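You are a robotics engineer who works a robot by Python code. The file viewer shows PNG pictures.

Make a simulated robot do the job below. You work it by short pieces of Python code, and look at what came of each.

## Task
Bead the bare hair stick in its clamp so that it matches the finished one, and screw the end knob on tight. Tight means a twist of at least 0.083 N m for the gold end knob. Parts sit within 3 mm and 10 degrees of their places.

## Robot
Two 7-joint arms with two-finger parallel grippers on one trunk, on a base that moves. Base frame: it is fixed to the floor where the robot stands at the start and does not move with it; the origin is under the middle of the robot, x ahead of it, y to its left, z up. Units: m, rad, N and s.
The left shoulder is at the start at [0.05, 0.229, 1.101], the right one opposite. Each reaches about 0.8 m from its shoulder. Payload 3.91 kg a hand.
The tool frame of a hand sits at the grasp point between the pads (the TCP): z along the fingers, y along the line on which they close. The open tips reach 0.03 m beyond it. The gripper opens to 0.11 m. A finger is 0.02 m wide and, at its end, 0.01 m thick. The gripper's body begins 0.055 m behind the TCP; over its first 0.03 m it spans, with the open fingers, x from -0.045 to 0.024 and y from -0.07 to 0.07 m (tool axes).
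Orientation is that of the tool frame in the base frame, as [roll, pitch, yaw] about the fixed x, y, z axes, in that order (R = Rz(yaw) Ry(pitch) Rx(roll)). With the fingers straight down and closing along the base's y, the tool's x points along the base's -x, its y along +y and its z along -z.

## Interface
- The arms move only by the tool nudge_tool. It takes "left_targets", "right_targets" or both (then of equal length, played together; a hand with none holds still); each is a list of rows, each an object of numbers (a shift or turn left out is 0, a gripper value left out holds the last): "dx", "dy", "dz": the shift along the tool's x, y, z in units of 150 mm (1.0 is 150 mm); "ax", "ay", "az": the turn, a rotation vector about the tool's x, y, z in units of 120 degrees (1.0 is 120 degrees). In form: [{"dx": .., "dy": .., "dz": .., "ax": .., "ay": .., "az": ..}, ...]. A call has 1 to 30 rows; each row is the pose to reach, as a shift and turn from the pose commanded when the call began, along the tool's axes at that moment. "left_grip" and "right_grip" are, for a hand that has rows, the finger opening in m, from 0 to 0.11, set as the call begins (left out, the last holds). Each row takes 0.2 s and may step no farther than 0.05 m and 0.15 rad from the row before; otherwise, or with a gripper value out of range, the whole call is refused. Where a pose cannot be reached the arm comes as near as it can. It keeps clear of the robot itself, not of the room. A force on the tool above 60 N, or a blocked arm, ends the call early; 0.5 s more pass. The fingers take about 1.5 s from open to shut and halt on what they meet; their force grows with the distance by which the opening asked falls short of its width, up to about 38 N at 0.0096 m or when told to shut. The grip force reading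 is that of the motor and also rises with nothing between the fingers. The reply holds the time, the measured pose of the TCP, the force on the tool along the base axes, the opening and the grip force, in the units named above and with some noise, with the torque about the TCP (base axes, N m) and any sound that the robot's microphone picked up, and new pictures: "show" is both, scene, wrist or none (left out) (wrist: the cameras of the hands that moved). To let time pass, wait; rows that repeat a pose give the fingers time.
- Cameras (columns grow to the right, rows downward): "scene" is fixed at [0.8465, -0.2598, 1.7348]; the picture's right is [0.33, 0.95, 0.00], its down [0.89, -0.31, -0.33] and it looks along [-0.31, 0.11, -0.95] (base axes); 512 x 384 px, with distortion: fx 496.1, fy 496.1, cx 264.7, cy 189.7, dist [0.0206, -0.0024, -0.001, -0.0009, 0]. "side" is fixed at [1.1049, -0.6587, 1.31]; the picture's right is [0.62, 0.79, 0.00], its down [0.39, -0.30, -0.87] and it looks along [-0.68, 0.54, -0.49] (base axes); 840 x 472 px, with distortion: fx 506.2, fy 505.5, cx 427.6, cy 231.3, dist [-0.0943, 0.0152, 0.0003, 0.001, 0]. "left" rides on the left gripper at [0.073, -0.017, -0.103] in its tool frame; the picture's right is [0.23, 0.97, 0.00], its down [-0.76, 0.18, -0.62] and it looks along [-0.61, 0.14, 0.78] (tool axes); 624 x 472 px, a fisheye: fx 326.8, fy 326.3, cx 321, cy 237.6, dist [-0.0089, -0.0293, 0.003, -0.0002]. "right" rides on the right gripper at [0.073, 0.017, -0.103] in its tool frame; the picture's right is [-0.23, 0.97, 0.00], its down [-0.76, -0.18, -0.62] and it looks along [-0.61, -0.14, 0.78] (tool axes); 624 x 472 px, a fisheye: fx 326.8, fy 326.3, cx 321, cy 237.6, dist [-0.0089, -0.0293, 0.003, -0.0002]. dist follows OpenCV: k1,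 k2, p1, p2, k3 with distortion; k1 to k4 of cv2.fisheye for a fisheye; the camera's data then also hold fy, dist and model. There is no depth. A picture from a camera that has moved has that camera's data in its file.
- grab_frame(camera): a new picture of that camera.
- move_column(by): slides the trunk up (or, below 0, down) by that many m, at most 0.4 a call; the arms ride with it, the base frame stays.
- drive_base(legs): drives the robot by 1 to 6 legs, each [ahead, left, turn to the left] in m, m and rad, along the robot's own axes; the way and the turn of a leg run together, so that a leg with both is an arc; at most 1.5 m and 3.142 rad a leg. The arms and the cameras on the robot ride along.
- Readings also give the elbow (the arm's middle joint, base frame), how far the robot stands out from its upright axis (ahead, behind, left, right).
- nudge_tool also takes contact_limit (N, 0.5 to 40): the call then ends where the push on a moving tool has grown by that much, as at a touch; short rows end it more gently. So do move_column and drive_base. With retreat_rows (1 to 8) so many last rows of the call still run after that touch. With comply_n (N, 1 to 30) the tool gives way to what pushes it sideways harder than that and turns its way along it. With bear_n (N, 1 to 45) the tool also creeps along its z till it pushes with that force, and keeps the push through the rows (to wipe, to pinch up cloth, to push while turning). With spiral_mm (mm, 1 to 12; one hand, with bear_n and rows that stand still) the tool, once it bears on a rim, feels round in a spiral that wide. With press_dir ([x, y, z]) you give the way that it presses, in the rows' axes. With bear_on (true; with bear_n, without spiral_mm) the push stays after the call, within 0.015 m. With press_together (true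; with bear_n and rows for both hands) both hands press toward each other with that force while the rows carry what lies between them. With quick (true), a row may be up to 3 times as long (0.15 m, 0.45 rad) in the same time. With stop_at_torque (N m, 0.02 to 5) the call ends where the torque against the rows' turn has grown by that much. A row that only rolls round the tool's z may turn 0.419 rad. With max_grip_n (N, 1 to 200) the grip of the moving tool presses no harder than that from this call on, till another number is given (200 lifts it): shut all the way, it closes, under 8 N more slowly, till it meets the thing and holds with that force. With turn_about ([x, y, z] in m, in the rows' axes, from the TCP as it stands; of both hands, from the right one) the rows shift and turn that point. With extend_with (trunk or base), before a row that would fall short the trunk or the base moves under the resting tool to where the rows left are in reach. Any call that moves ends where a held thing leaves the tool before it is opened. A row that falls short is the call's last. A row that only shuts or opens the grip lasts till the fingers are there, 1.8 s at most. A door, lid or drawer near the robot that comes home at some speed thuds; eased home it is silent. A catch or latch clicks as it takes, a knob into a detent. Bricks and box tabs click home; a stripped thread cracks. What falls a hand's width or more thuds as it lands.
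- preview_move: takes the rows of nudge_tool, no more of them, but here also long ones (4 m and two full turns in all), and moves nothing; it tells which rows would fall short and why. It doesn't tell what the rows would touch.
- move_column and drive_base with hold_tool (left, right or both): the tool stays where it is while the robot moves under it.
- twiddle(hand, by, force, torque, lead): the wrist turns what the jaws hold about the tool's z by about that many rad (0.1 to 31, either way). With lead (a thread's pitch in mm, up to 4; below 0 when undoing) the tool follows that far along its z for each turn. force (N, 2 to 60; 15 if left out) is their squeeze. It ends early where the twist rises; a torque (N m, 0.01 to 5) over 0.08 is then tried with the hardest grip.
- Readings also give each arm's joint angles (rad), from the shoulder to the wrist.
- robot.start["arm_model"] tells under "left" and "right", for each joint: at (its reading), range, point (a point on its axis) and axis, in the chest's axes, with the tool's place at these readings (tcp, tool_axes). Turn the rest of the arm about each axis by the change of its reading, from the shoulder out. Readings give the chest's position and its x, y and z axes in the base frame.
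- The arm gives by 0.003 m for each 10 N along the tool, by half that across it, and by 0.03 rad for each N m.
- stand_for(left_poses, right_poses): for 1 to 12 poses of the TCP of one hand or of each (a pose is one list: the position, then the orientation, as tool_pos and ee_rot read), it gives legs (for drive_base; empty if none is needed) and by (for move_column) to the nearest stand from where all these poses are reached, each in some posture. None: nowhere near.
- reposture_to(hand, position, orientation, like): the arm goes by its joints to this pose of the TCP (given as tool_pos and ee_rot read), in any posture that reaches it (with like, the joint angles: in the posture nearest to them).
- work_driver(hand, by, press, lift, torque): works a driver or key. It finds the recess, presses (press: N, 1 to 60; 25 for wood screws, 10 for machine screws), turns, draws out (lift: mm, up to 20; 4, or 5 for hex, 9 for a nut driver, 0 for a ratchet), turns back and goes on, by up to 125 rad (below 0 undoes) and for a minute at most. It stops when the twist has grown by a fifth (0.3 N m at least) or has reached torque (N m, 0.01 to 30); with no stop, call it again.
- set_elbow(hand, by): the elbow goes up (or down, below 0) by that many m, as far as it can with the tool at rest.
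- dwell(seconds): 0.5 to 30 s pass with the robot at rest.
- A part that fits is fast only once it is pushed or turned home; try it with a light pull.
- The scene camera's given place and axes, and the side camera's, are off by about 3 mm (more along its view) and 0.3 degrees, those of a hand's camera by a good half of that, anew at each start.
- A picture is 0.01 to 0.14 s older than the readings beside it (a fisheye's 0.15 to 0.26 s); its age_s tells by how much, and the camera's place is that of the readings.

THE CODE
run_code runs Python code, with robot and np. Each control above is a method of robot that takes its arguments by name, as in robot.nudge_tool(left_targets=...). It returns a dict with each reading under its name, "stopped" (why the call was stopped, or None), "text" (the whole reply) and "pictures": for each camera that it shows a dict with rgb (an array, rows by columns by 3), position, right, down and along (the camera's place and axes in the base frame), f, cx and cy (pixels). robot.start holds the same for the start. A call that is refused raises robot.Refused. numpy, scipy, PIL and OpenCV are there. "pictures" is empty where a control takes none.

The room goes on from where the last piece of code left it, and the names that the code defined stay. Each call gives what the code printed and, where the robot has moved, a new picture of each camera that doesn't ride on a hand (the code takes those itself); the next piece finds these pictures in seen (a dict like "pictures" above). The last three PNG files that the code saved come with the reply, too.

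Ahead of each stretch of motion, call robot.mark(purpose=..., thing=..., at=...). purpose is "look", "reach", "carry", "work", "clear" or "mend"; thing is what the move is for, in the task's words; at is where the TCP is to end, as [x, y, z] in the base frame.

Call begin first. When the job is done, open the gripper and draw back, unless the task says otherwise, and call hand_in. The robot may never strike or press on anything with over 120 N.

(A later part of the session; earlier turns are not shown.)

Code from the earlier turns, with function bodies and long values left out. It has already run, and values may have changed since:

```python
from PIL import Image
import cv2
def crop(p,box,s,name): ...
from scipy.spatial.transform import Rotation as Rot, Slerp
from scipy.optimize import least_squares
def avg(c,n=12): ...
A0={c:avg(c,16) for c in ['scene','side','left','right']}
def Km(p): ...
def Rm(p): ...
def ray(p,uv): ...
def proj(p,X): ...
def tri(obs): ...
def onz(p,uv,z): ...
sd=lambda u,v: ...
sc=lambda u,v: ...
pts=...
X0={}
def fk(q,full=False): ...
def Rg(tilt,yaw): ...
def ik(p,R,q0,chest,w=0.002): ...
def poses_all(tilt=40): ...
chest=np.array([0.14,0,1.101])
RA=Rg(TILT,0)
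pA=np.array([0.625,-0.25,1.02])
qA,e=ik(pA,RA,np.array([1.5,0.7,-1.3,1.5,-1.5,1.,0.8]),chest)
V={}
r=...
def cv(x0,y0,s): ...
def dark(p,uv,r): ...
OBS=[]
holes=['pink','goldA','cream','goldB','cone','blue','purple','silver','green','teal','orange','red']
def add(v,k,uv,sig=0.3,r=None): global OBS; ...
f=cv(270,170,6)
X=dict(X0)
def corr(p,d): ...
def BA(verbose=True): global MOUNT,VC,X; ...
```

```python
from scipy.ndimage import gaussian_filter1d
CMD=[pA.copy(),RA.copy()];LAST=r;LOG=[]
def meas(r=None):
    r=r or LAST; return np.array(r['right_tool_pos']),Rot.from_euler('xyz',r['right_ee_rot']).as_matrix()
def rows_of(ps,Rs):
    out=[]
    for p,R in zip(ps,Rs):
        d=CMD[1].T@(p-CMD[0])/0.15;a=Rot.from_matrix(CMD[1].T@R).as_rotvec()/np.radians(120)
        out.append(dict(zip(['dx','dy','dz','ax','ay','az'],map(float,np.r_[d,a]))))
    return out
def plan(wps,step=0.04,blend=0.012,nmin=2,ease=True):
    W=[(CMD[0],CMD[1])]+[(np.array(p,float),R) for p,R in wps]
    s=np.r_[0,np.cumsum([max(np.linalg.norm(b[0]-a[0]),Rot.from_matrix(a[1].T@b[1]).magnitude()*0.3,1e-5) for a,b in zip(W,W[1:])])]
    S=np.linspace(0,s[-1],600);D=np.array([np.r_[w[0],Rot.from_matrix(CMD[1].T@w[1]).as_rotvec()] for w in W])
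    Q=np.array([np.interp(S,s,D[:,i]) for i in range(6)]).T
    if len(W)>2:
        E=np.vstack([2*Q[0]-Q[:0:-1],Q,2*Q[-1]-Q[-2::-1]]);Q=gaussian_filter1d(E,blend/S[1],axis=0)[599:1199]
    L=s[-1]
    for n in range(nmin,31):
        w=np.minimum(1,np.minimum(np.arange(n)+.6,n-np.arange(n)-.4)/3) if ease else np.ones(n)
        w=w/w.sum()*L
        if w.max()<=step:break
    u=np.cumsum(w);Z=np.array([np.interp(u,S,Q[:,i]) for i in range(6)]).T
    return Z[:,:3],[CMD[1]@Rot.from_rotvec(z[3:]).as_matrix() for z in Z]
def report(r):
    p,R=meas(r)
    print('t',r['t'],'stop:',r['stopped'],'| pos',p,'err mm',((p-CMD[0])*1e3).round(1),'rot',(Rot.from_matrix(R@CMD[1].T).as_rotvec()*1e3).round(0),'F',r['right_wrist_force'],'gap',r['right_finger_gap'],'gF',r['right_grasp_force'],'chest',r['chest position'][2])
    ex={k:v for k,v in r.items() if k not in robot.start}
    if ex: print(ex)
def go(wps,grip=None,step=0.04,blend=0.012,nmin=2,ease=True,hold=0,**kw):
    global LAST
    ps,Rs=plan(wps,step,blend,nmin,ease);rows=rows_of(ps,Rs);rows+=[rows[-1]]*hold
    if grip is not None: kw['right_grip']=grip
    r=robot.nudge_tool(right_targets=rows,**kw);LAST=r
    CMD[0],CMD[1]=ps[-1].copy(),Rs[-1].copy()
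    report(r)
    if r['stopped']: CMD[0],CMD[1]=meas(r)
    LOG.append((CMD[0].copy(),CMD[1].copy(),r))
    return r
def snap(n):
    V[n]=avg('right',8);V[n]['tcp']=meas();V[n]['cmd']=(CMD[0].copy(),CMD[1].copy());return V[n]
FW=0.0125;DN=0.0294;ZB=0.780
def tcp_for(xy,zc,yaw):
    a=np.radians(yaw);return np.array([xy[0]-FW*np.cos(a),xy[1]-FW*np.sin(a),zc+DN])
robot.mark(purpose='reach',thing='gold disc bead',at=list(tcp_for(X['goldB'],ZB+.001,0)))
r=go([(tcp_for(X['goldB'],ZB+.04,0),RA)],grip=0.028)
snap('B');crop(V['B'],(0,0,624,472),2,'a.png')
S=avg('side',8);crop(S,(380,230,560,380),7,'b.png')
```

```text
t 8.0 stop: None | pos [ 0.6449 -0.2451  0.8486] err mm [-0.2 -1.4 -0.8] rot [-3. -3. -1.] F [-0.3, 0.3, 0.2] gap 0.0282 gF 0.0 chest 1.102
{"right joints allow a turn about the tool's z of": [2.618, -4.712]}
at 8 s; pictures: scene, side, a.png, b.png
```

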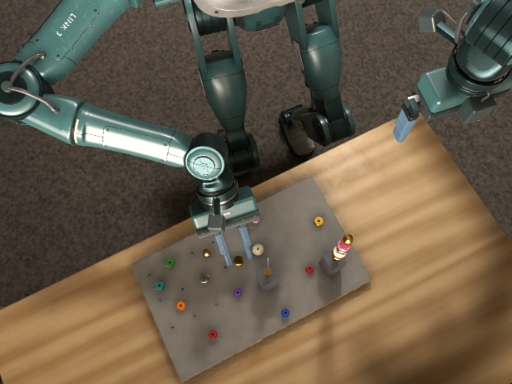

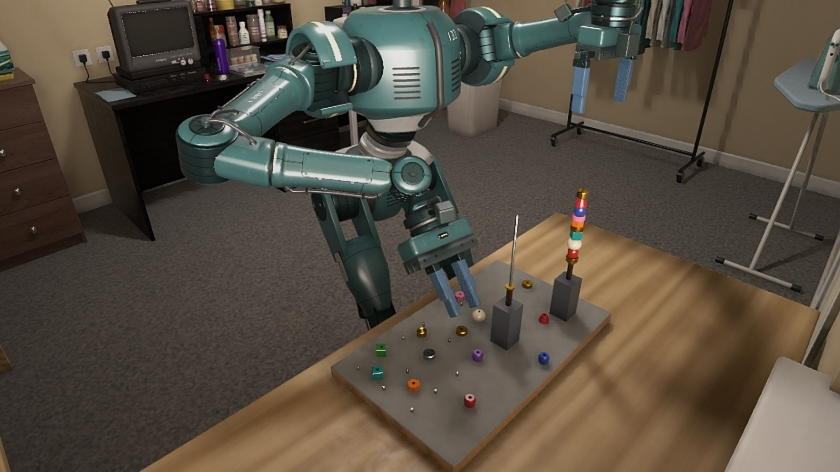

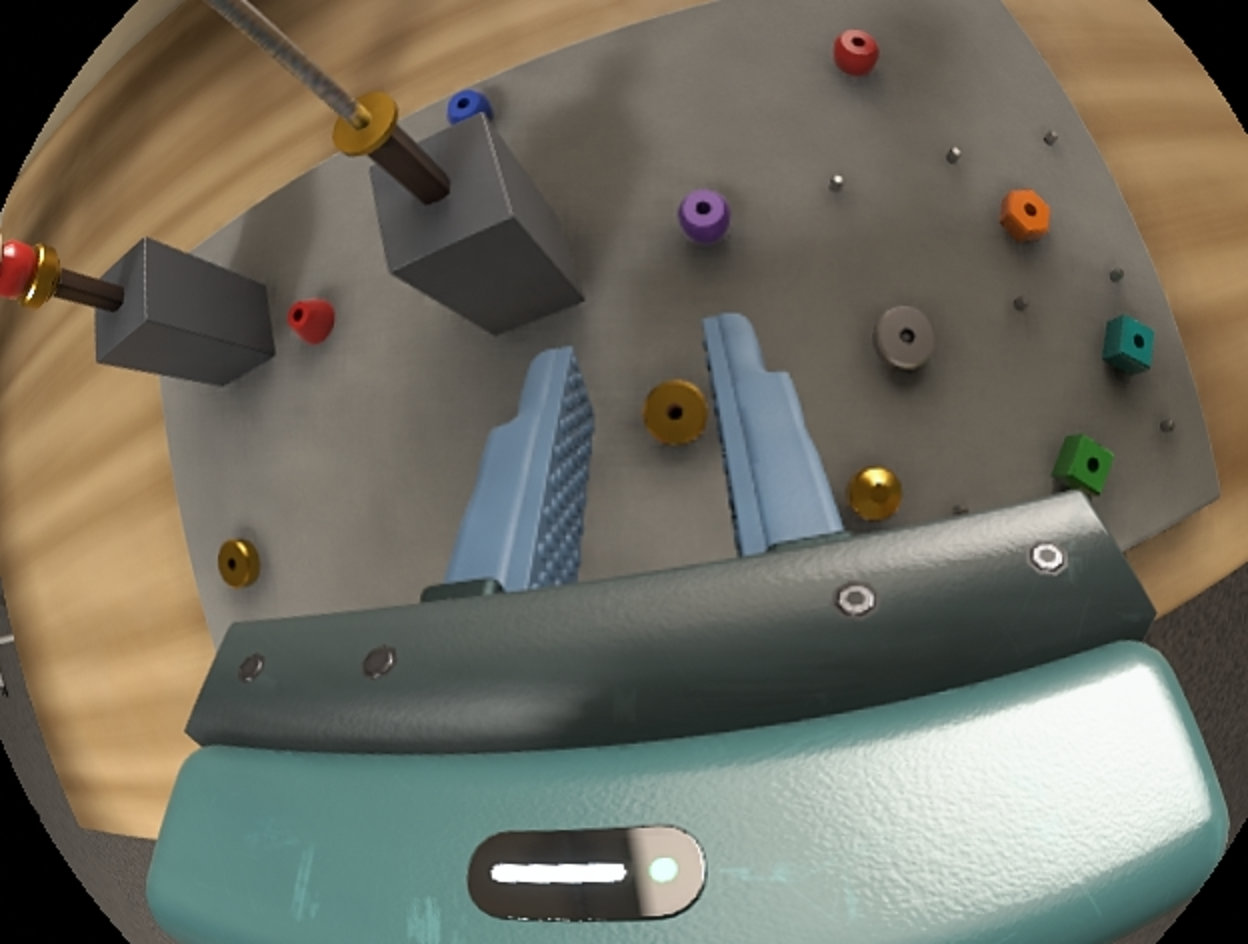

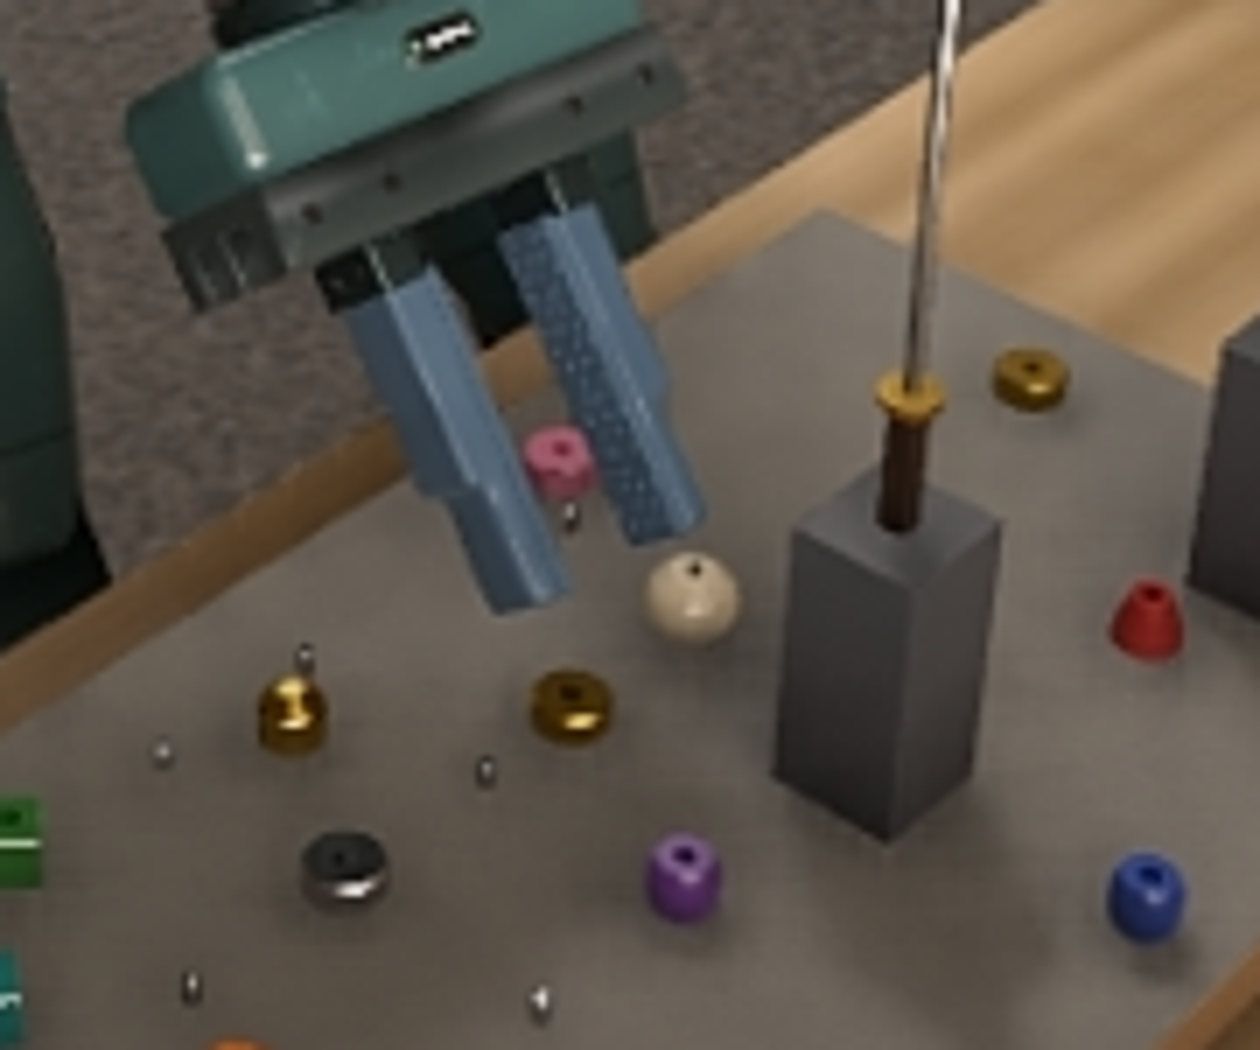

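```python
f=cv(0,0,2)
for k,uv in dict(red=(858,42),blue=(463,103),purple=(703,208),cone=(298,314),silver=(907,335),goldB=(675,412),green=(1092,464),teal=(1138,341),orange=(1030,209),goldA=(232,564)).items(): add('B',k,f(*uv),.3,4.5)
add('B','collar',f(364,122),.7);add('B','knob',f(876,493),.7);add('B','cl1',f(584,299),.5)
# small bits and clamp corners
fa=cv(200,60,5);fs=cv(360,270,7);fd=cv(250,80,5)
for k,b,a,s_,d in [('p1',(837,182),(934,405),(681,722),(513,646)),('p2',(953,154),(1115,349),(529,846),(380,689)),('p3',(1051,137),(1284,304),(363,977),(251,733)),('p4',(1021,303),None,(330,704),(316,551)),('p5',(1116,274),None,(165,824),(180,598)),('p6',None,(827,690),(626,488),(600,460)),('p7',None,(550,992),(709,238),(819,243)),('p8',None,(904,924),(444,374),(542,295)),('p9',None,(1095,861),(302,472),(392,349))]:
    if b:add('B',k,f(*b),.5)
    if a:add('A',k,fa(*a),.5)
    add('side',k,fs(*s_),.5);add('d',k,fd(*d),.5)
add('B','cl2',f(496,334),.5);add('A','cl2',fa(457,613),.5);add('d','cl2',fd(871,508),.5)
add('B','cf1',f(275,353),.5);add('A','cf1',fa(91,627),.5);add('side','cf1',fs(1327,302),.5)
BA()
def camT(p,r=None):
    q=dict(p);q['position']=np.array([0.073,0.017,-0.103]);q['right'],q['down'],q['along']=RC.T;return corr(q,MOUNT)
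# nominal camera axes in the tool frame
al=np.array([-0.6078,-0.1414,0.7814]);al/=np.linalg.norm(al);ri=np.array([al[1],-al[0],0]);ri/=np.linalg.norm(ri);RC=np.array([ri,np.cross(al,ri),al]).T;print(RC.T)
p,R=V['B']['tcp'];print(R.T@(V['B']['position']-p),(R.T@Rm(V['B'])).T)
def show(p,box,s,name,pts=[],circ=[]):
    im=np.array(crop(p,box,s,name))
    for uv in pts:
        c=((np.array(uv)-box[:2]+.5)*s-.5).round().astype(int);cv2.drawMarker(im,tuple(map(int,c)),(0,255,0),cv2.MARKER_CROSS,10,1)
    for C in circ:
        c=((np.array(C)-box[:2]+.5)*s-.5).round().astype(np.int32);cv2.polylines(im,[c],True,(0,255,0),1)
    Image.fromarray(im).save(name);return im
CT=camT(V['B'])
show(V['B'],(240,140,420,300),7,'a.png',proj(CT,[[x,y,.03] for x in(-.01,.01) for y in(-.0141,.0141)]));
q=dict(VC['side']);q['rgb']=S['rgb']
show(q,(420,250,500,345),12,'b.png',proj(q,[p+R@[x,y,.03] for x in(-.01,.01) for y in(-.0141,.0141)]));
```

```text
rms 0.7144423654505672 mount [-0.9082  1.4015  0.0329  2.69    1.1207 -1.6871] [0.5641 0.7134 1.0921 1.4973 1.3814 1.8297]
A [ 0.6  -0.72  0.18  2.65  6.1  -2.98] [('c4', array([-1.5, -0.2]))]
B [-0.7   0.77 -0.07 -0.86 -1.32  0.76] []
d [ 0.1   0.07 -0.12 -0.34  0.26  0.63] []
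s [-0.12 -0.01  0.02  0.09 -0.86 -0.04] []
scene [ 1.45  2.41 -1.79  0.57  4.07  5.91] []
side [-3.38  2.17 -1.47 -3.94  0.14 -0.73] []
blue [ 0.7823 -0.1935  0.7923] [0.83 0.56 1.29]
c4 [ 0.8324 -0.4098  0.776 ] [1.06 0.89 1.58]
cf1 [ 0.7141 -0.0996  0.7793] [0.87 0.92 1.59]
cl1 [ 0.7008 -0.2226  0.7792] [0.78 0.56 1.51]
cl2 [ 0.6965 -0.1921  0.779 ] [1.1  0.92 2.78]
collar [ 0.7139 -0.2048  0.8819] [0.76 0.54 1.24]
cone [ 0.7206 -0.121   0.7913] [0.79 0.62 1.33]
cream [ 0.6523 -0.2022  0.796 ] [0.69 0.5  1.33]
goldA [ 0.6373 -0.0696  0.7858] [0.76 0.78 1.41]
goldB [ 0.6586 -0.2451  0.7865] [0.66 0.46 1.34]
green [ 0.6206 -0.3701  0.7925] [0.64 0.5  1.28]
knob [ 0.6251 -0.2983  0.7859] [0.67 0.53 1.56]
knobF [ 0.7264 -0.0809  0.9977] [0.99 1.04 1.43]
orange [ 0.7047 -0.373   0.7886] [0.73 0.52 1.27]
p1 [ 0.7233 -0.3099  0.7825] [0.79 0.53 1.4 ]
p2 [ 0.73   -0.3546  0.7821] [0.8  0.59 1.37]
p3 [ 0.736  -0.3994  0.7822] [0.82 0.65 1.35]
p4 [ 0.675  -0.3621  0.7816] [0.74 0.6  1.4 ]
p5 [ 0.6816 -0.4069  0.7816] [0.77 0.68 1.39]
p6 [ 0.6623 -0.2728  0.7819] [0.77 0.59 1.53]
p7 [ 0.6063 -0.1995  0.7812] [0.75 0.69 1.65]
p8 [ 0.6076 -0.2805  0.7818] [0.73 0.6  1.58]
p9 [ 0.6143 -0.3252  0.7819] [0.75 0.59 1.55]
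pink [ 0.5891 -0.1862  0.7862] [0.65 0.52 1.37]
purple [ 0.7173 -0.2652  0.7926] [0.72 0.47 1.29]
red [ 0.7741 -0.332   0.7927] [0.8  0.53 1.25]
silver [ 0.6691 -0.318   0.7866] [0.67 0.48 1.32]
teal [ 0.656  -0.4001  0.7925] [0.69 0.54 1.27]
tip [ 0.7132 -0.2048  0.9966] [0.79 0.61 1.22]
[[-0.2266  0.974   0.    ]
 [-0.7611 -0.1771 -0.624 ]
 [-0.6078 -0.1414  0.7814]]
[ 0.0737  0.0161 -0.1018] [[-0.2267  0.9739  0.0008]
 [-0.7631 -0.1772 -0.6215]
 [-0.6053 -0.1416  0.7834]]
at 8 s; pictures: a.png, b.png
```

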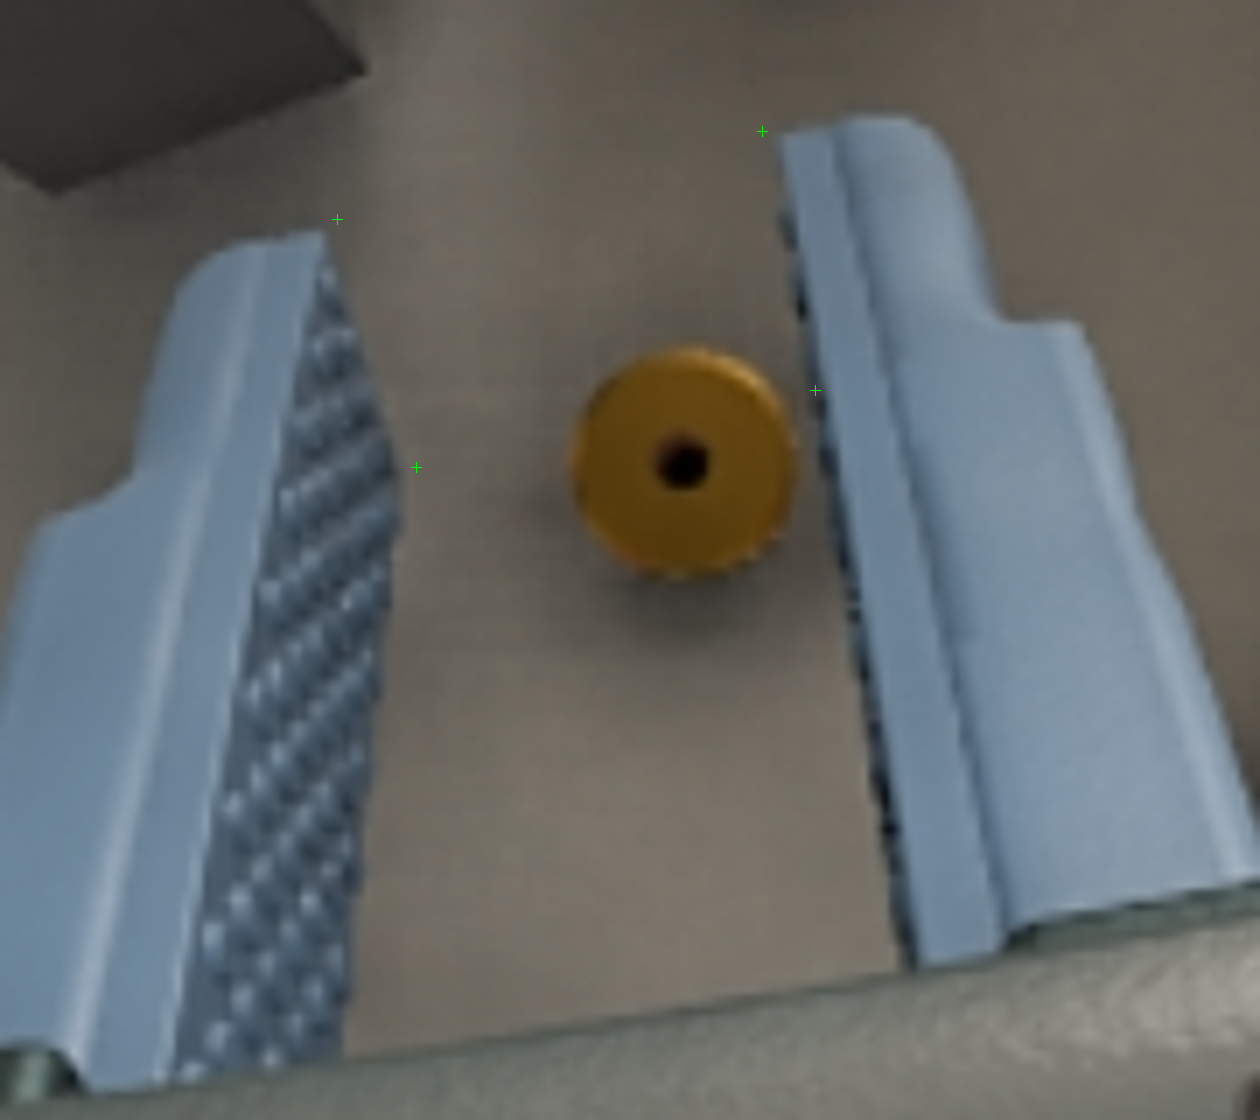

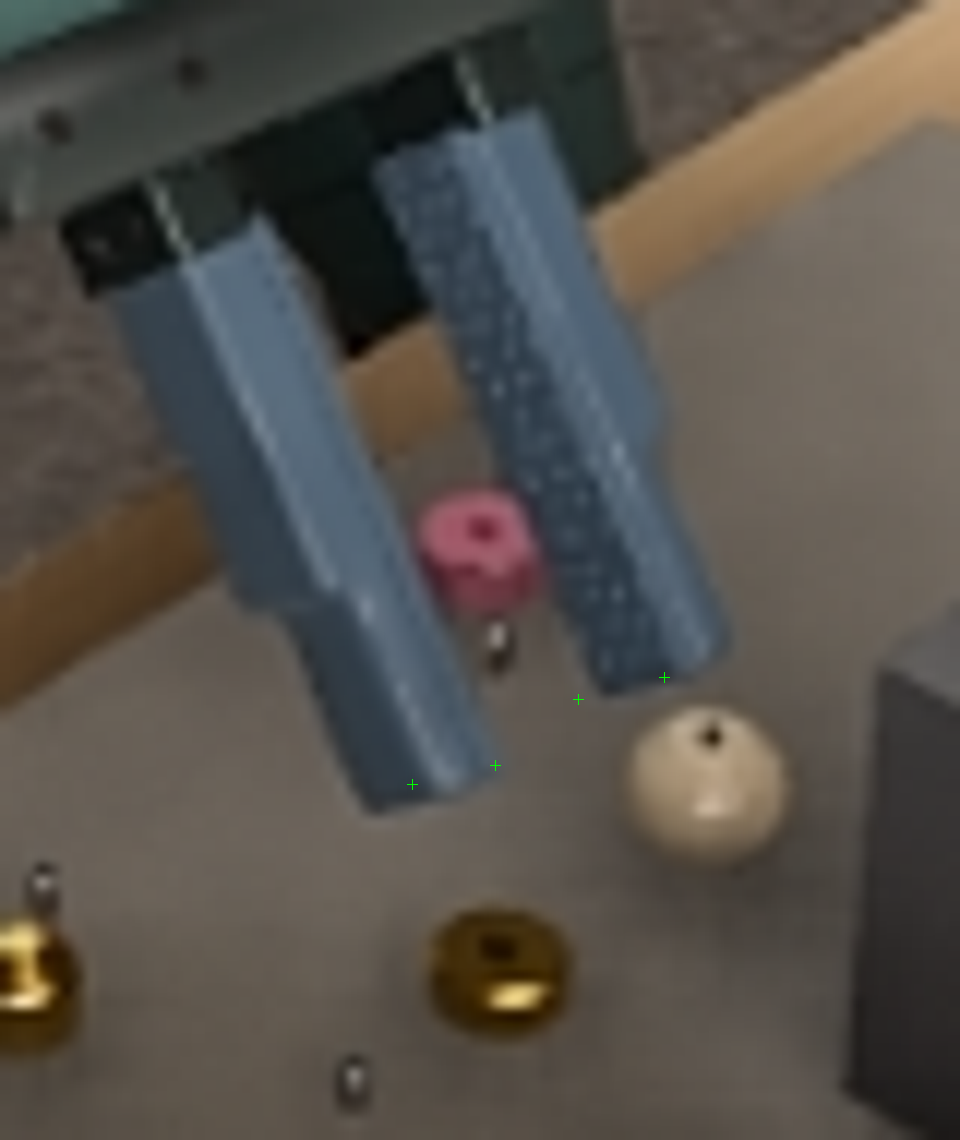

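```python
def camW(p,pose=None):
    pos,R=pose or p['cmd'];q=camT(p);q['position']=pos+R@q['position']
    q['right'],q['down'],q['along']=(R@Rm(q)).T;return q
ZB=0.779
uv=[o[2] for o in OBS if o[:2]==('B','goldB')][0]
b=onz(camW(V['B']),uv,X['goldB'][2]+.0008);print(b)
r=go([(tcp_for(b,ZB+.002,0),RA)],grip=0.025,step=0.02,contact_limit=3)
snap('C');S=avg('side',8)
im1=show(V['C'],(260,140,400,260),5,'a.png');im2=show(S,(425,290,495,350),10,'a.png');Image.fromarray(np.hstack([im1,im2])).save('a.png')
crop(V['C'],(0,0,624,472),2,'b.png')
```

```text
[ 0.6574 -0.2455  0.7873]
t 10.0 stop: None | pos [ 0.6448 -0.2458  0.8109] err mm [-0.1 -0.3  0.5] rot [-3. -3.  1.] F [-0.2, 0.6, 0.0] gap 0.0251 gF 0.0 chest 1.102
{"right joints allow a turn about the tool's z of": [2.443, -4.887]}
at 10 s; pictures: scene, side, a.png, b.png
```

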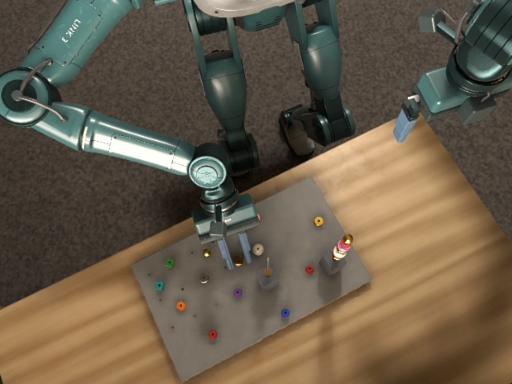

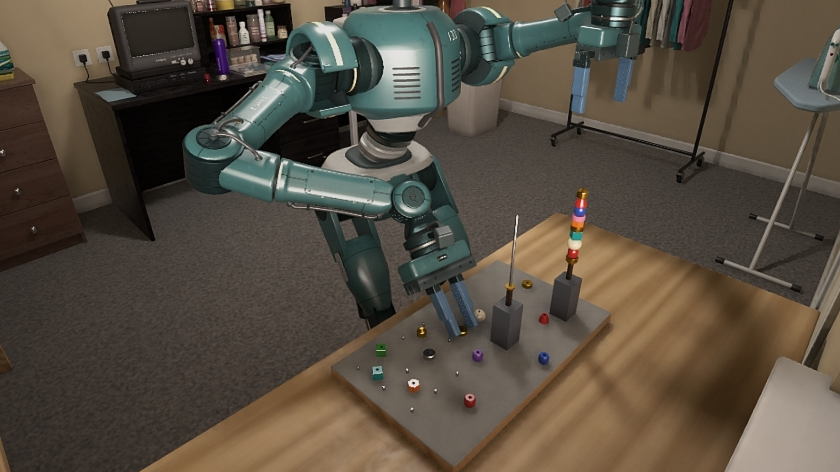

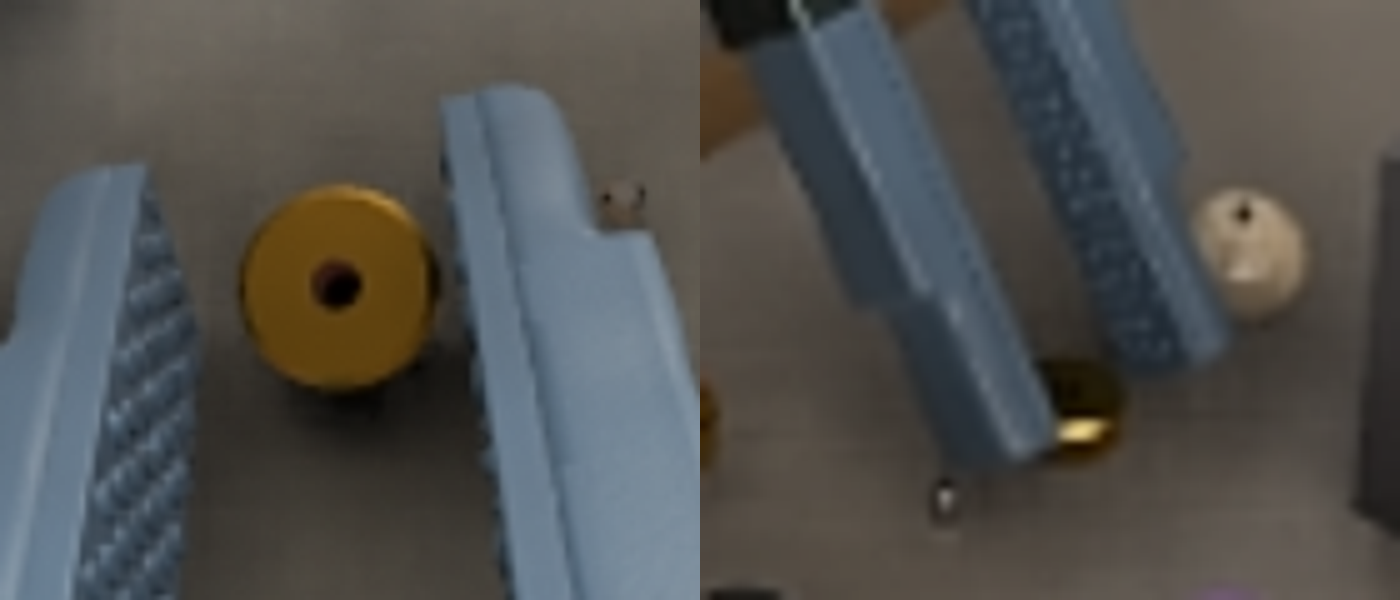

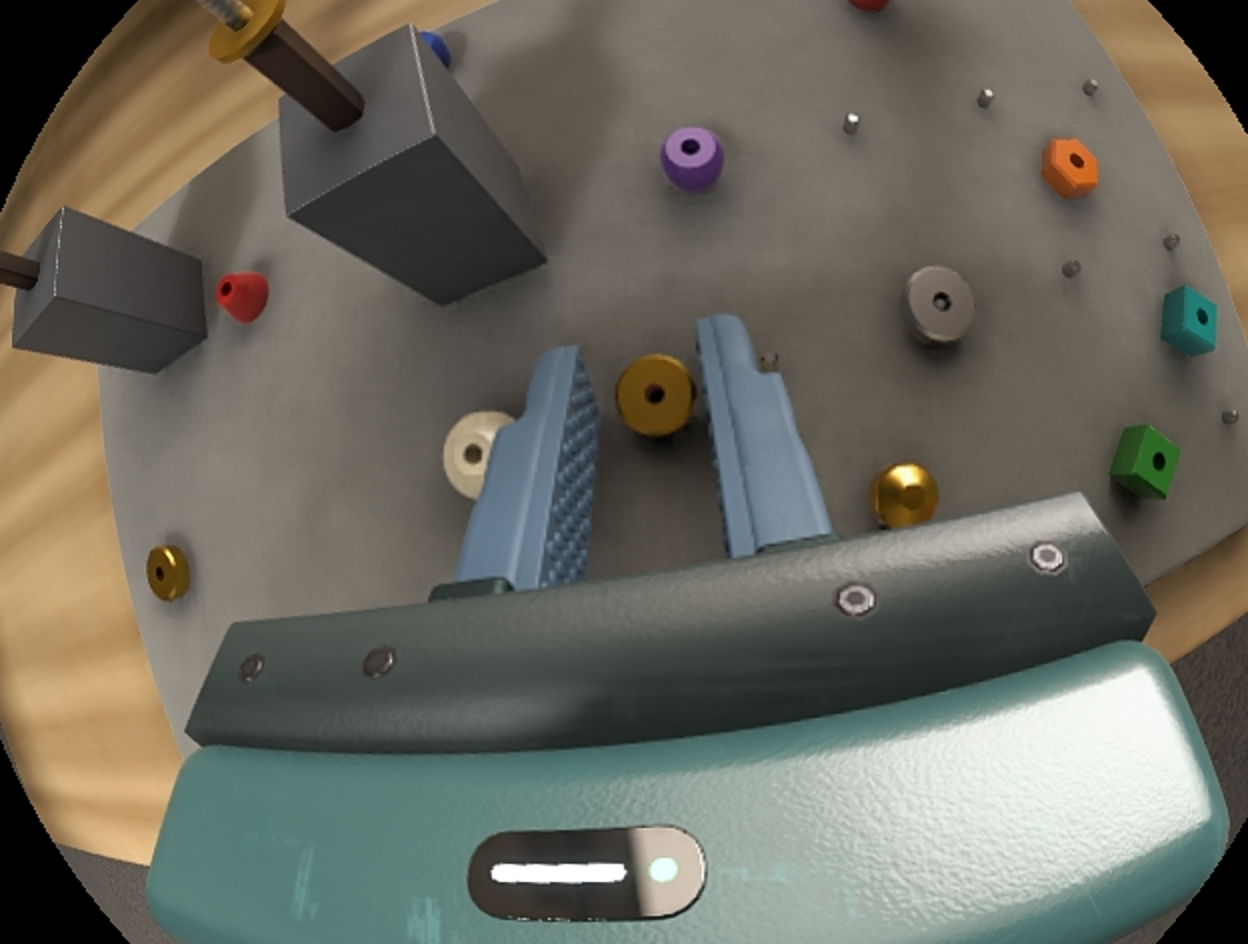

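```python
import inspect
SIGV=np.r_[[.0005]*3,[.002]*3]
def BA(verbose=True,only=None):
    global X,VC,MOUNT
    ks=sorted({o[1] for o in OBS if sum(o2[1]==o[1] for o2 in OBS)>1});vs=sorted({o[0] for o in OBS})
    for k in ks:
        if k not in X: X[k]=tri([(V[o[0]],o[2]) for o in OBS if o[1]==k])[0]
    by={v:[o for o in OBS if o[0]==v and o[1] in ks] for v in vs}
    def un(x): return x[:6],dict(zip(vs,x[6:6+6*len(vs)].reshape(-1,6))),dict(zip(ks,x[6+6*len(vs):].reshape(-1,3)))
    def f(x):
        m,dv,P=un(x);res=[m/np.r_[[.0012]*3,[.002]*3]]
        for v in vs:
            fx=v in('scene','side')
            res.append(dv[v]/(np.r_[.003,.003,.005,[.005]*3] if fx else SIGV))
            q=corr(V[v],dv[v]+(0 if fx else m))
            if by[v]: res.append(((proj(q,[P[o[1]] for o in by[v]]).reshape(-1,2)-[o[2] for o in by[v]])/np.array([o[3] for o in by[v]])[:,None]).ravel())
        return np.concatenate(res)
    x0=np.r_[np.zeros(6+6*len(vs)),np.concatenate([X[k] for k in ks])]
    s=least_squares(f,x0,x_scale=1e-3,loss='soft_l1',f_scale=2)
    m,dv,P=un(s.x);sm,_,sP=un(np.sqrt(np.diag(np.linalg.inv(s.jac.T@s.jac))))
    X.update(P);MOUNT=m;VC={v:corr(V[v],dv[v]+(0 if v in('scene','side') else m)) for v in vs}
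    print('rms',np.sqrt(np.mean(s.fun**2)),'mount',m*1e3,sm*1e3)
    if verbose:
        for v in vs:
            e=''
            if 'cmd' in V[v]:
                c=camW(V[v]);e=('vs cmd',((VC[v]['position']-c['position'])*1e3).round(2),(Rot.from_matrix(Rm(VC[v])@Rm(c).T).as_rotvec()*1e3).round(1))
            print(v,(dv[v]*1e3).round(2),*e,[(o[1],(proj(VC[v],X[o[1]])-o[2]).round(1)) for o in by[v] if np.abs(proj(VC[v],X[o[1]])-o[2]).max()>2*o[3]])
        for k in only or ks: print(k,X[k],(sP[k]*1e3).round(2))
f=cv(0,0,2)
for k,uv in dict(purple=(690,147),cone=(225,289),goldB=(654,393),green=(1158,461),teal=(1202,316),orange=(1076,159),goldA=(159,573),cream=(473,454)).items(): add('C',k,f(*uv),.3,6 if k!='goldA' else 4)
add('C','knob',f(904,495),.7);add('C','cl1',f(546,261),.5);add('C','cl2',f(443,306),.5);add('C','cf1',f(207,336),.5)
for k,uv in dict(p1=(851,123),p2=(985,98),p3=(1091,87),p4=(1072,268),p5=(1171,241)).items(): add('C',k,f(*uv),.5)
BA(only=['goldB','cl1','cl2','cf1','tip','collar'])
q=dict(VC['side']);q['rgb']=S['rgb'];p,R=meas()
show(q,(425,290,495,350),14,'b.png',proj(q,[p+R@[x,y,.03] for x in(-.01,.01) for y in(-.0225,-.0125,.0125,.0225)]+[X['goldB'],X['p6']]));
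```

```text
rms 0.5451001380479532 mount [-1.0063  0.5802 -0.1772  1.467   0.9463 -1.6473] [0.5685 0.6711 1.0878 1.4286 1.4121 1.8577]
A [ 0.81 -0.4   0.48  1.84  7.1  -4.69] []
B [-0.47  1.4   0.01 -2.08 -0.82  0.74] vs cmd [-0.58  0.58 -1.2 ] [-1.4 -4.1 -1.8] []
C [-0.32 -0.49 -0.26  1.81 -0.74  0.09] vs cmd [-0.65  1.52 -1.02] [-2.  -6.8 -0.6] []
d [ 0.06  0.1  -0.26 -0.33  0.08  0.84] []
s [-0.13 -0.    0.03  0.24 -1.15 -0.11] []
scene [ 1.36  2.46 -1.74  0.84  3.72  5.15] []
side [-3.28  2.52 -1.83 -3.5  -0.61 -1.3 ] []
goldB [ 0.6583 -0.2453  0.7864] [0.7  0.51 1.33]
cl1 [ 0.7005 -0.2228  0.779 ] [0.81 0.58 1.48]
cl2 [ 0.6961 -0.1921  0.7784] [1.03 0.91 2.33]
cf1 [ 0.7136 -0.0997  0.7789] [0.9  0.95 1.52]
tip [ 0.713  -0.2051  0.9967] [0.82 0.68 1.23]
collar [ 0.7137 -0.205   0.8819] [0.8  0.59 1.23]
at 10 s; pictures: b.png
```

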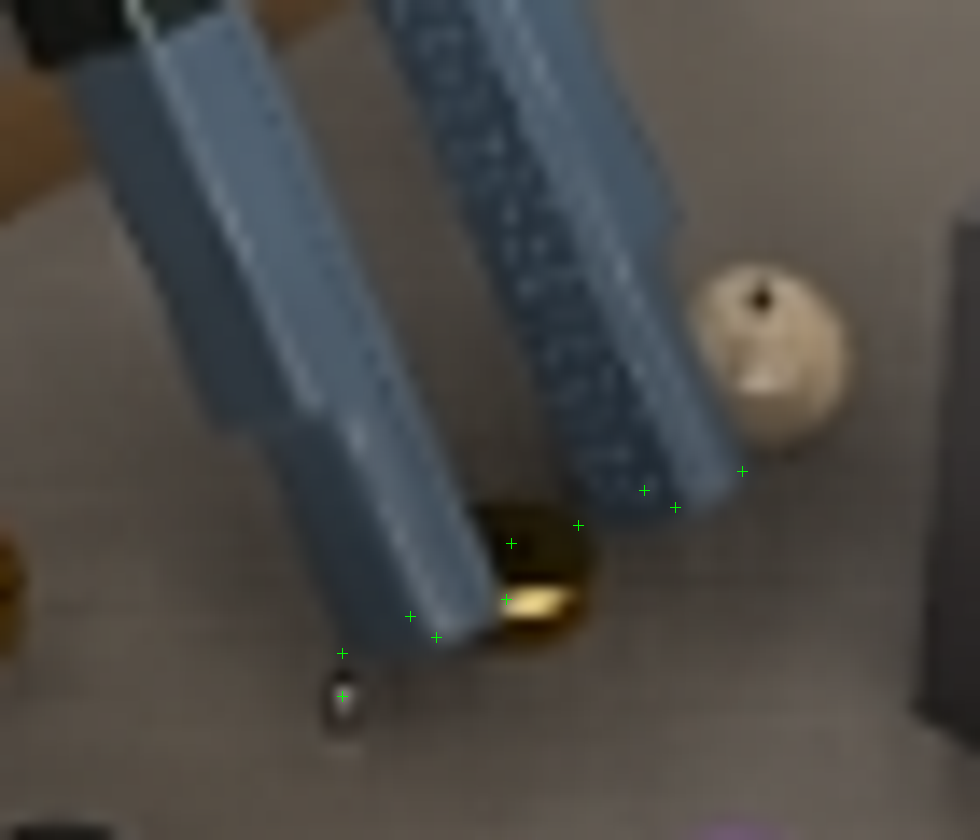

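```python
def grip(w,**kw):
    global LAST
    r=robot.nudge_tool(right_targets=[{}],right_grip=w,**kw);LAST=r;report(r);return r
def two(n,box=(260,140,400,260),s=5,name='a.png',P=None):
    global S
    S=avg('side',8);V[n]['side']=S
    c=proj(VC['side'],CMD[0]+CMD[1][:,2]*.03 if P is None else P).round().astype(int)
    im1=show(V[n],box,s,name);h=im1.shape[0]//10
    im2=show(S,(c[0]-30,c[1]-h//2,c[0]+40,c[1]-h//2+h),10,name);Image.fromarray(np.hstack([im1,im2])).save(name)
    print('side box',c[0]-30,c[1]-h//2)
r=grip(0,max_grip_n=15)
snap('C2');two('C2')
HB=CMD[0][2]-ZB   # TCP over the bead's underside
if 0.012<r['right_finger_gap']<0.021:
    T=X['tip'].copy()
    robot.mark(purpose='carry',thing='gold disc bead',at=list(tcp_for(T,X['collar'][2]+.003,0)))
    p1=tcp_for(T-[0.022,0,0],0,0);p1[2]=T[2]+HB+0.008
    r=go([(CMD[0]+[0,0,.05],RA),(np.array([0.66,-0.22,1.0]),RA),(p1,RA)],step=0.035)
    snap('D');two('D',(250,100,390,240),name='b.png');crop(V['D'],(0,0,624,472),2,'c.png')
```

```text
t 11.0 stop: None | pos [ 0.6447 -0.246   0.8109] err mm [-0.2 -0.5  0.5] rot [-2. -3. -2.] F [-0.2, 0.3, -1.0] gap 0.0181 gF 14.1 chest 1.102
{'left_mean force': [0.27, 0.03, 0.08], 'right_mean force': [0.14, 0.02, 0.2], "right joints allow a turn about the tool's z of": [2.443, -4.887]}
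side box 433 300
t 13.3 stop: None | pos [ 0.6789 -0.205   1.0354] err mm [ 0.4  0.1 -0.7] rot [-1.  1.  1.] F [0.1, -0.3, -0.1] gap 0.0181 gF 13.3 chest 1.0982
{"right joints allow a turn about the tool's z of": [2.443, -4.189]}
side box 479 165
at 13 s; pictures: scene, side, a.png, b.png, c.png
```

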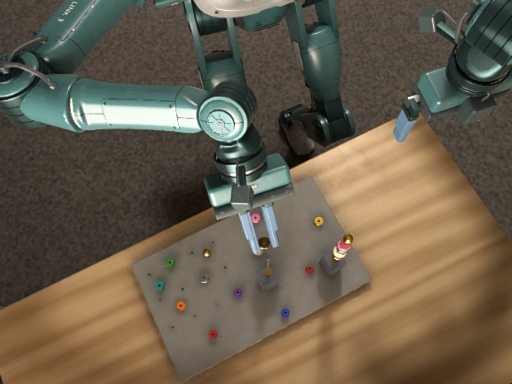

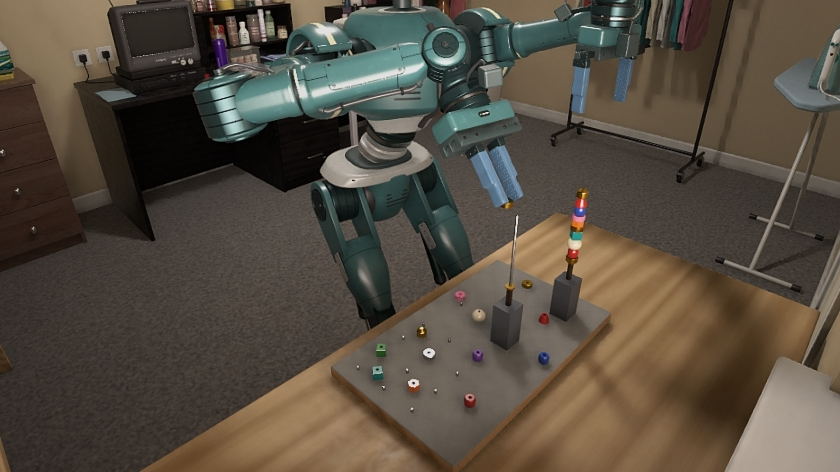

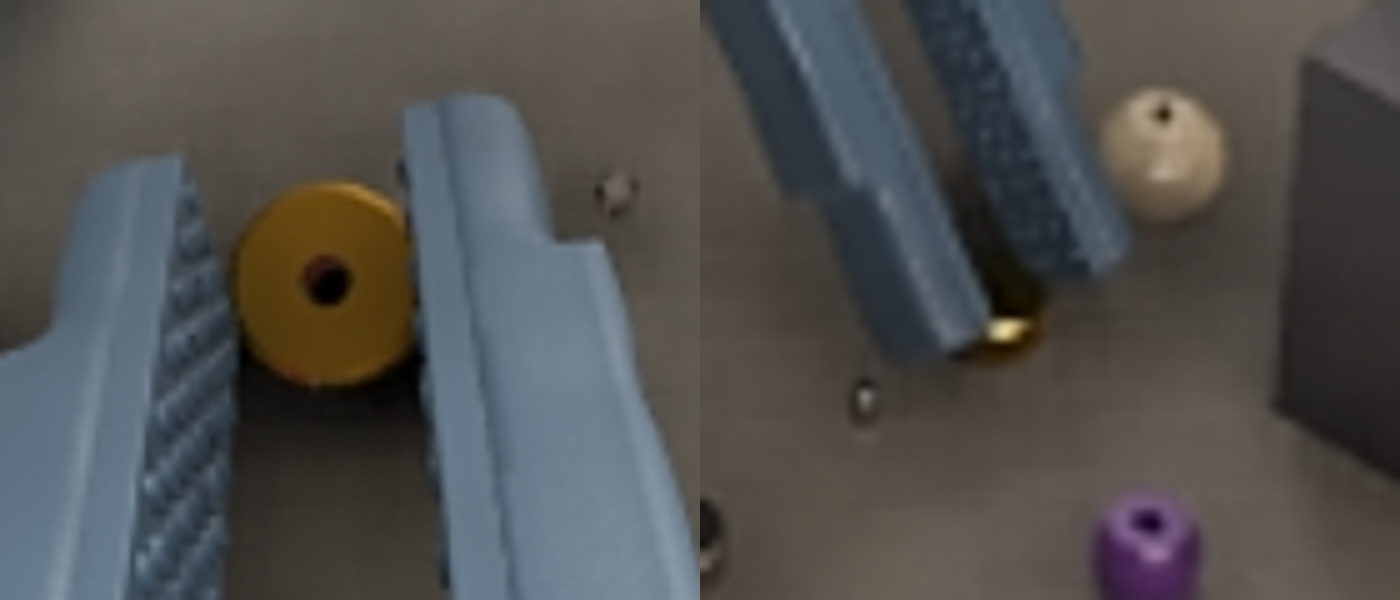

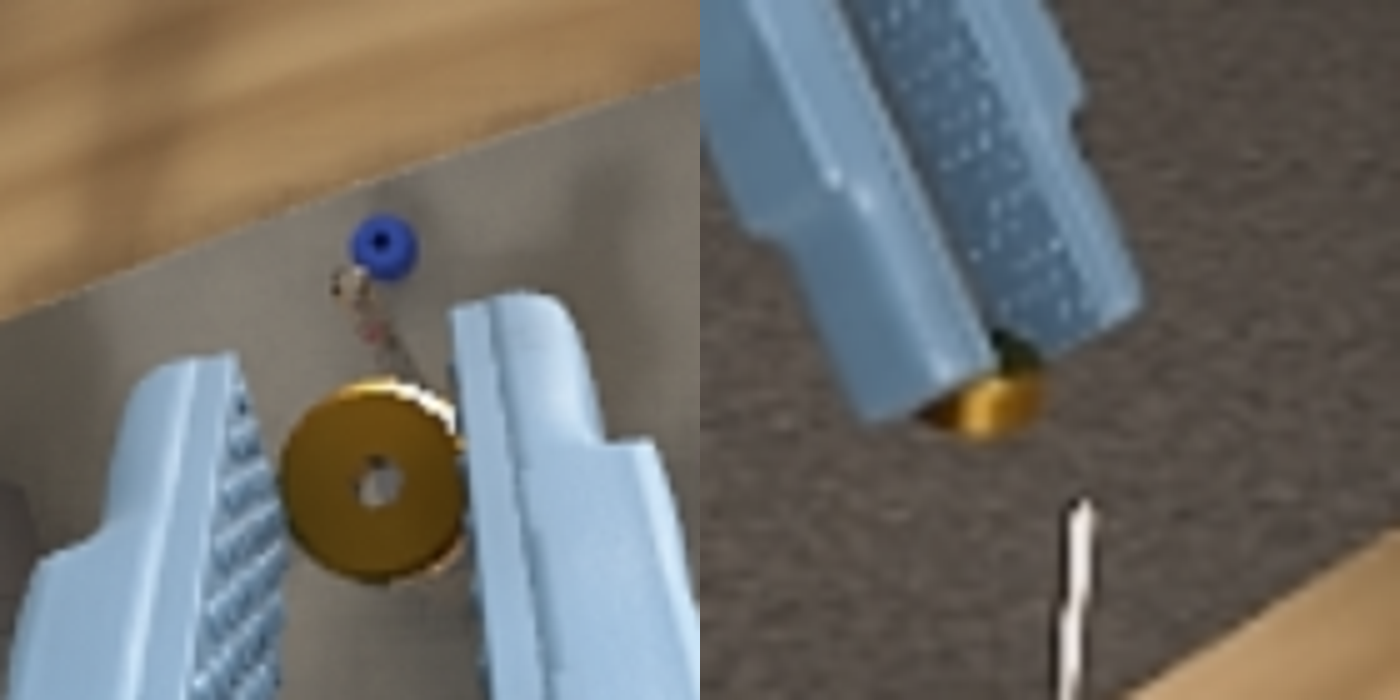

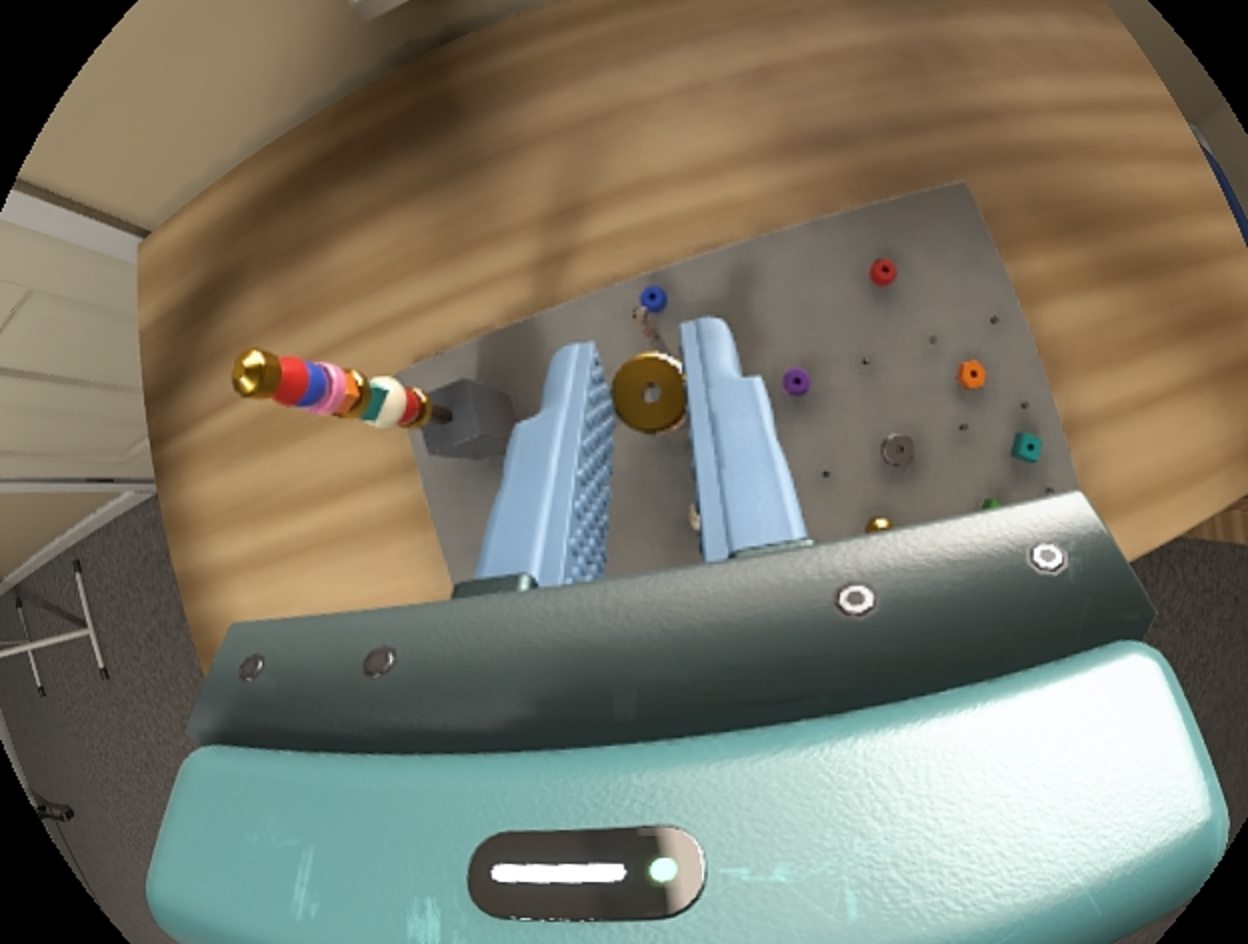

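```python
from scipy.ndimage import map_coordinates
def auto(v,ks,sig=.3):
    q=corr(V[v],MOUNT)
    for k in ks:
        uv=proj(q,X[k]);r_=0.0032*326/np.linalg.norm(X[k]-q['position'])
        u2=dark(V[v],dark(V[v],uv,r_+1),r_)
        if np.linalg.norm(u2-uv)<3.5: add(v,k,u2,sig)
        else: print('skip',k,u2-uv)
def ring(c,r,n=40): a=np.linspace(0,2*np.pi,n,endpoint=False);return np.array(c)+r*np.c_[np.cos(a),np.sin(a),0*a]
auto('D',['blue','red','purple','orange','teal'])
f=cv(250,100,5);add('D','tip',f(352,287),.5);add('D','knobF',cv(0,0,2)(256,373),1)
add('D','c4',cv(0,0,2)(965,182),.7)
BA(only=['tip','collar','cl1'])
q=camW(V['D']);zb=CMD[0][2]-HB
tp=onz(q,f(352,287),X['tip'][2]+.0008);hb=onz(q,f(379,481),zb+.005);print(tp,hb,tp-hb)
show(V['D'],(295,135,365,225),13,'a.png',[proj(q,tp),proj(q,hb)],[proj(q,ring(tp,.00175)),proj(q,ring(hb,.0093)),proj(q,ring(hb+[0,0,.003],.0022)),proj(q,ring(hb-[0,0,.004],.0022)),proj(q,ring(tp-[0,0,.04],.00175))]);
```

```text
rms 0.6030555095313405 mount [-0.9305  0.554  -0.1726  0.8506  0.7579 -1.2806] [0.5682 0.6682 1.0919 1.3736 1.3285 1.7853]
A [ 0.59 -0.77  0.    3.16  7.05 -4.59] []
B [-0.67  0.86 -0.11 -1.01 -0.78  0.72] vs cmd [-0.02  0.66 -1.04] [-1.6 -5.2 -1.9] []
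C [-0.52 -1.04 -0.29  2.9  -0.63  0.1 ] vs cmd [-0.07  1.62 -0.95] [-2.3 -7.9 -0.8] []
D [ 0.5   0.76  1.69 -3.36 -0.38  0.11] vs cmd [-0.75  0.25 -2.45] [-1.2  1.2 -1.3] []
d [ 0.05  0.17 -0.48 -0.68  0.06  1.01] []
s [-0.14 -0.   -0.08  0.23 -1.06 -0.09] []
scene [ 2.13  2.95 -4.2   0.89  3.47  5.84] []
side [-2.88  2.93 -4.22 -3.09 -0.44 -0.35] []
tip [ 0.7141 -0.2047  0.9966] [0.77 0.59 1.23]
collar [ 0.7146 -0.2049  0.8817] [0.79 0.57 1.24]
cl1 [ 0.7013 -0.2227  0.7787] [0.81 0.56 1.48]
[ 0.7156 -0.2045  0.9974] [ 0.6927 -0.205   1.0097] [ 0.0229  0.0004 -0.0122]
at 13 s; pictures: a.png
```

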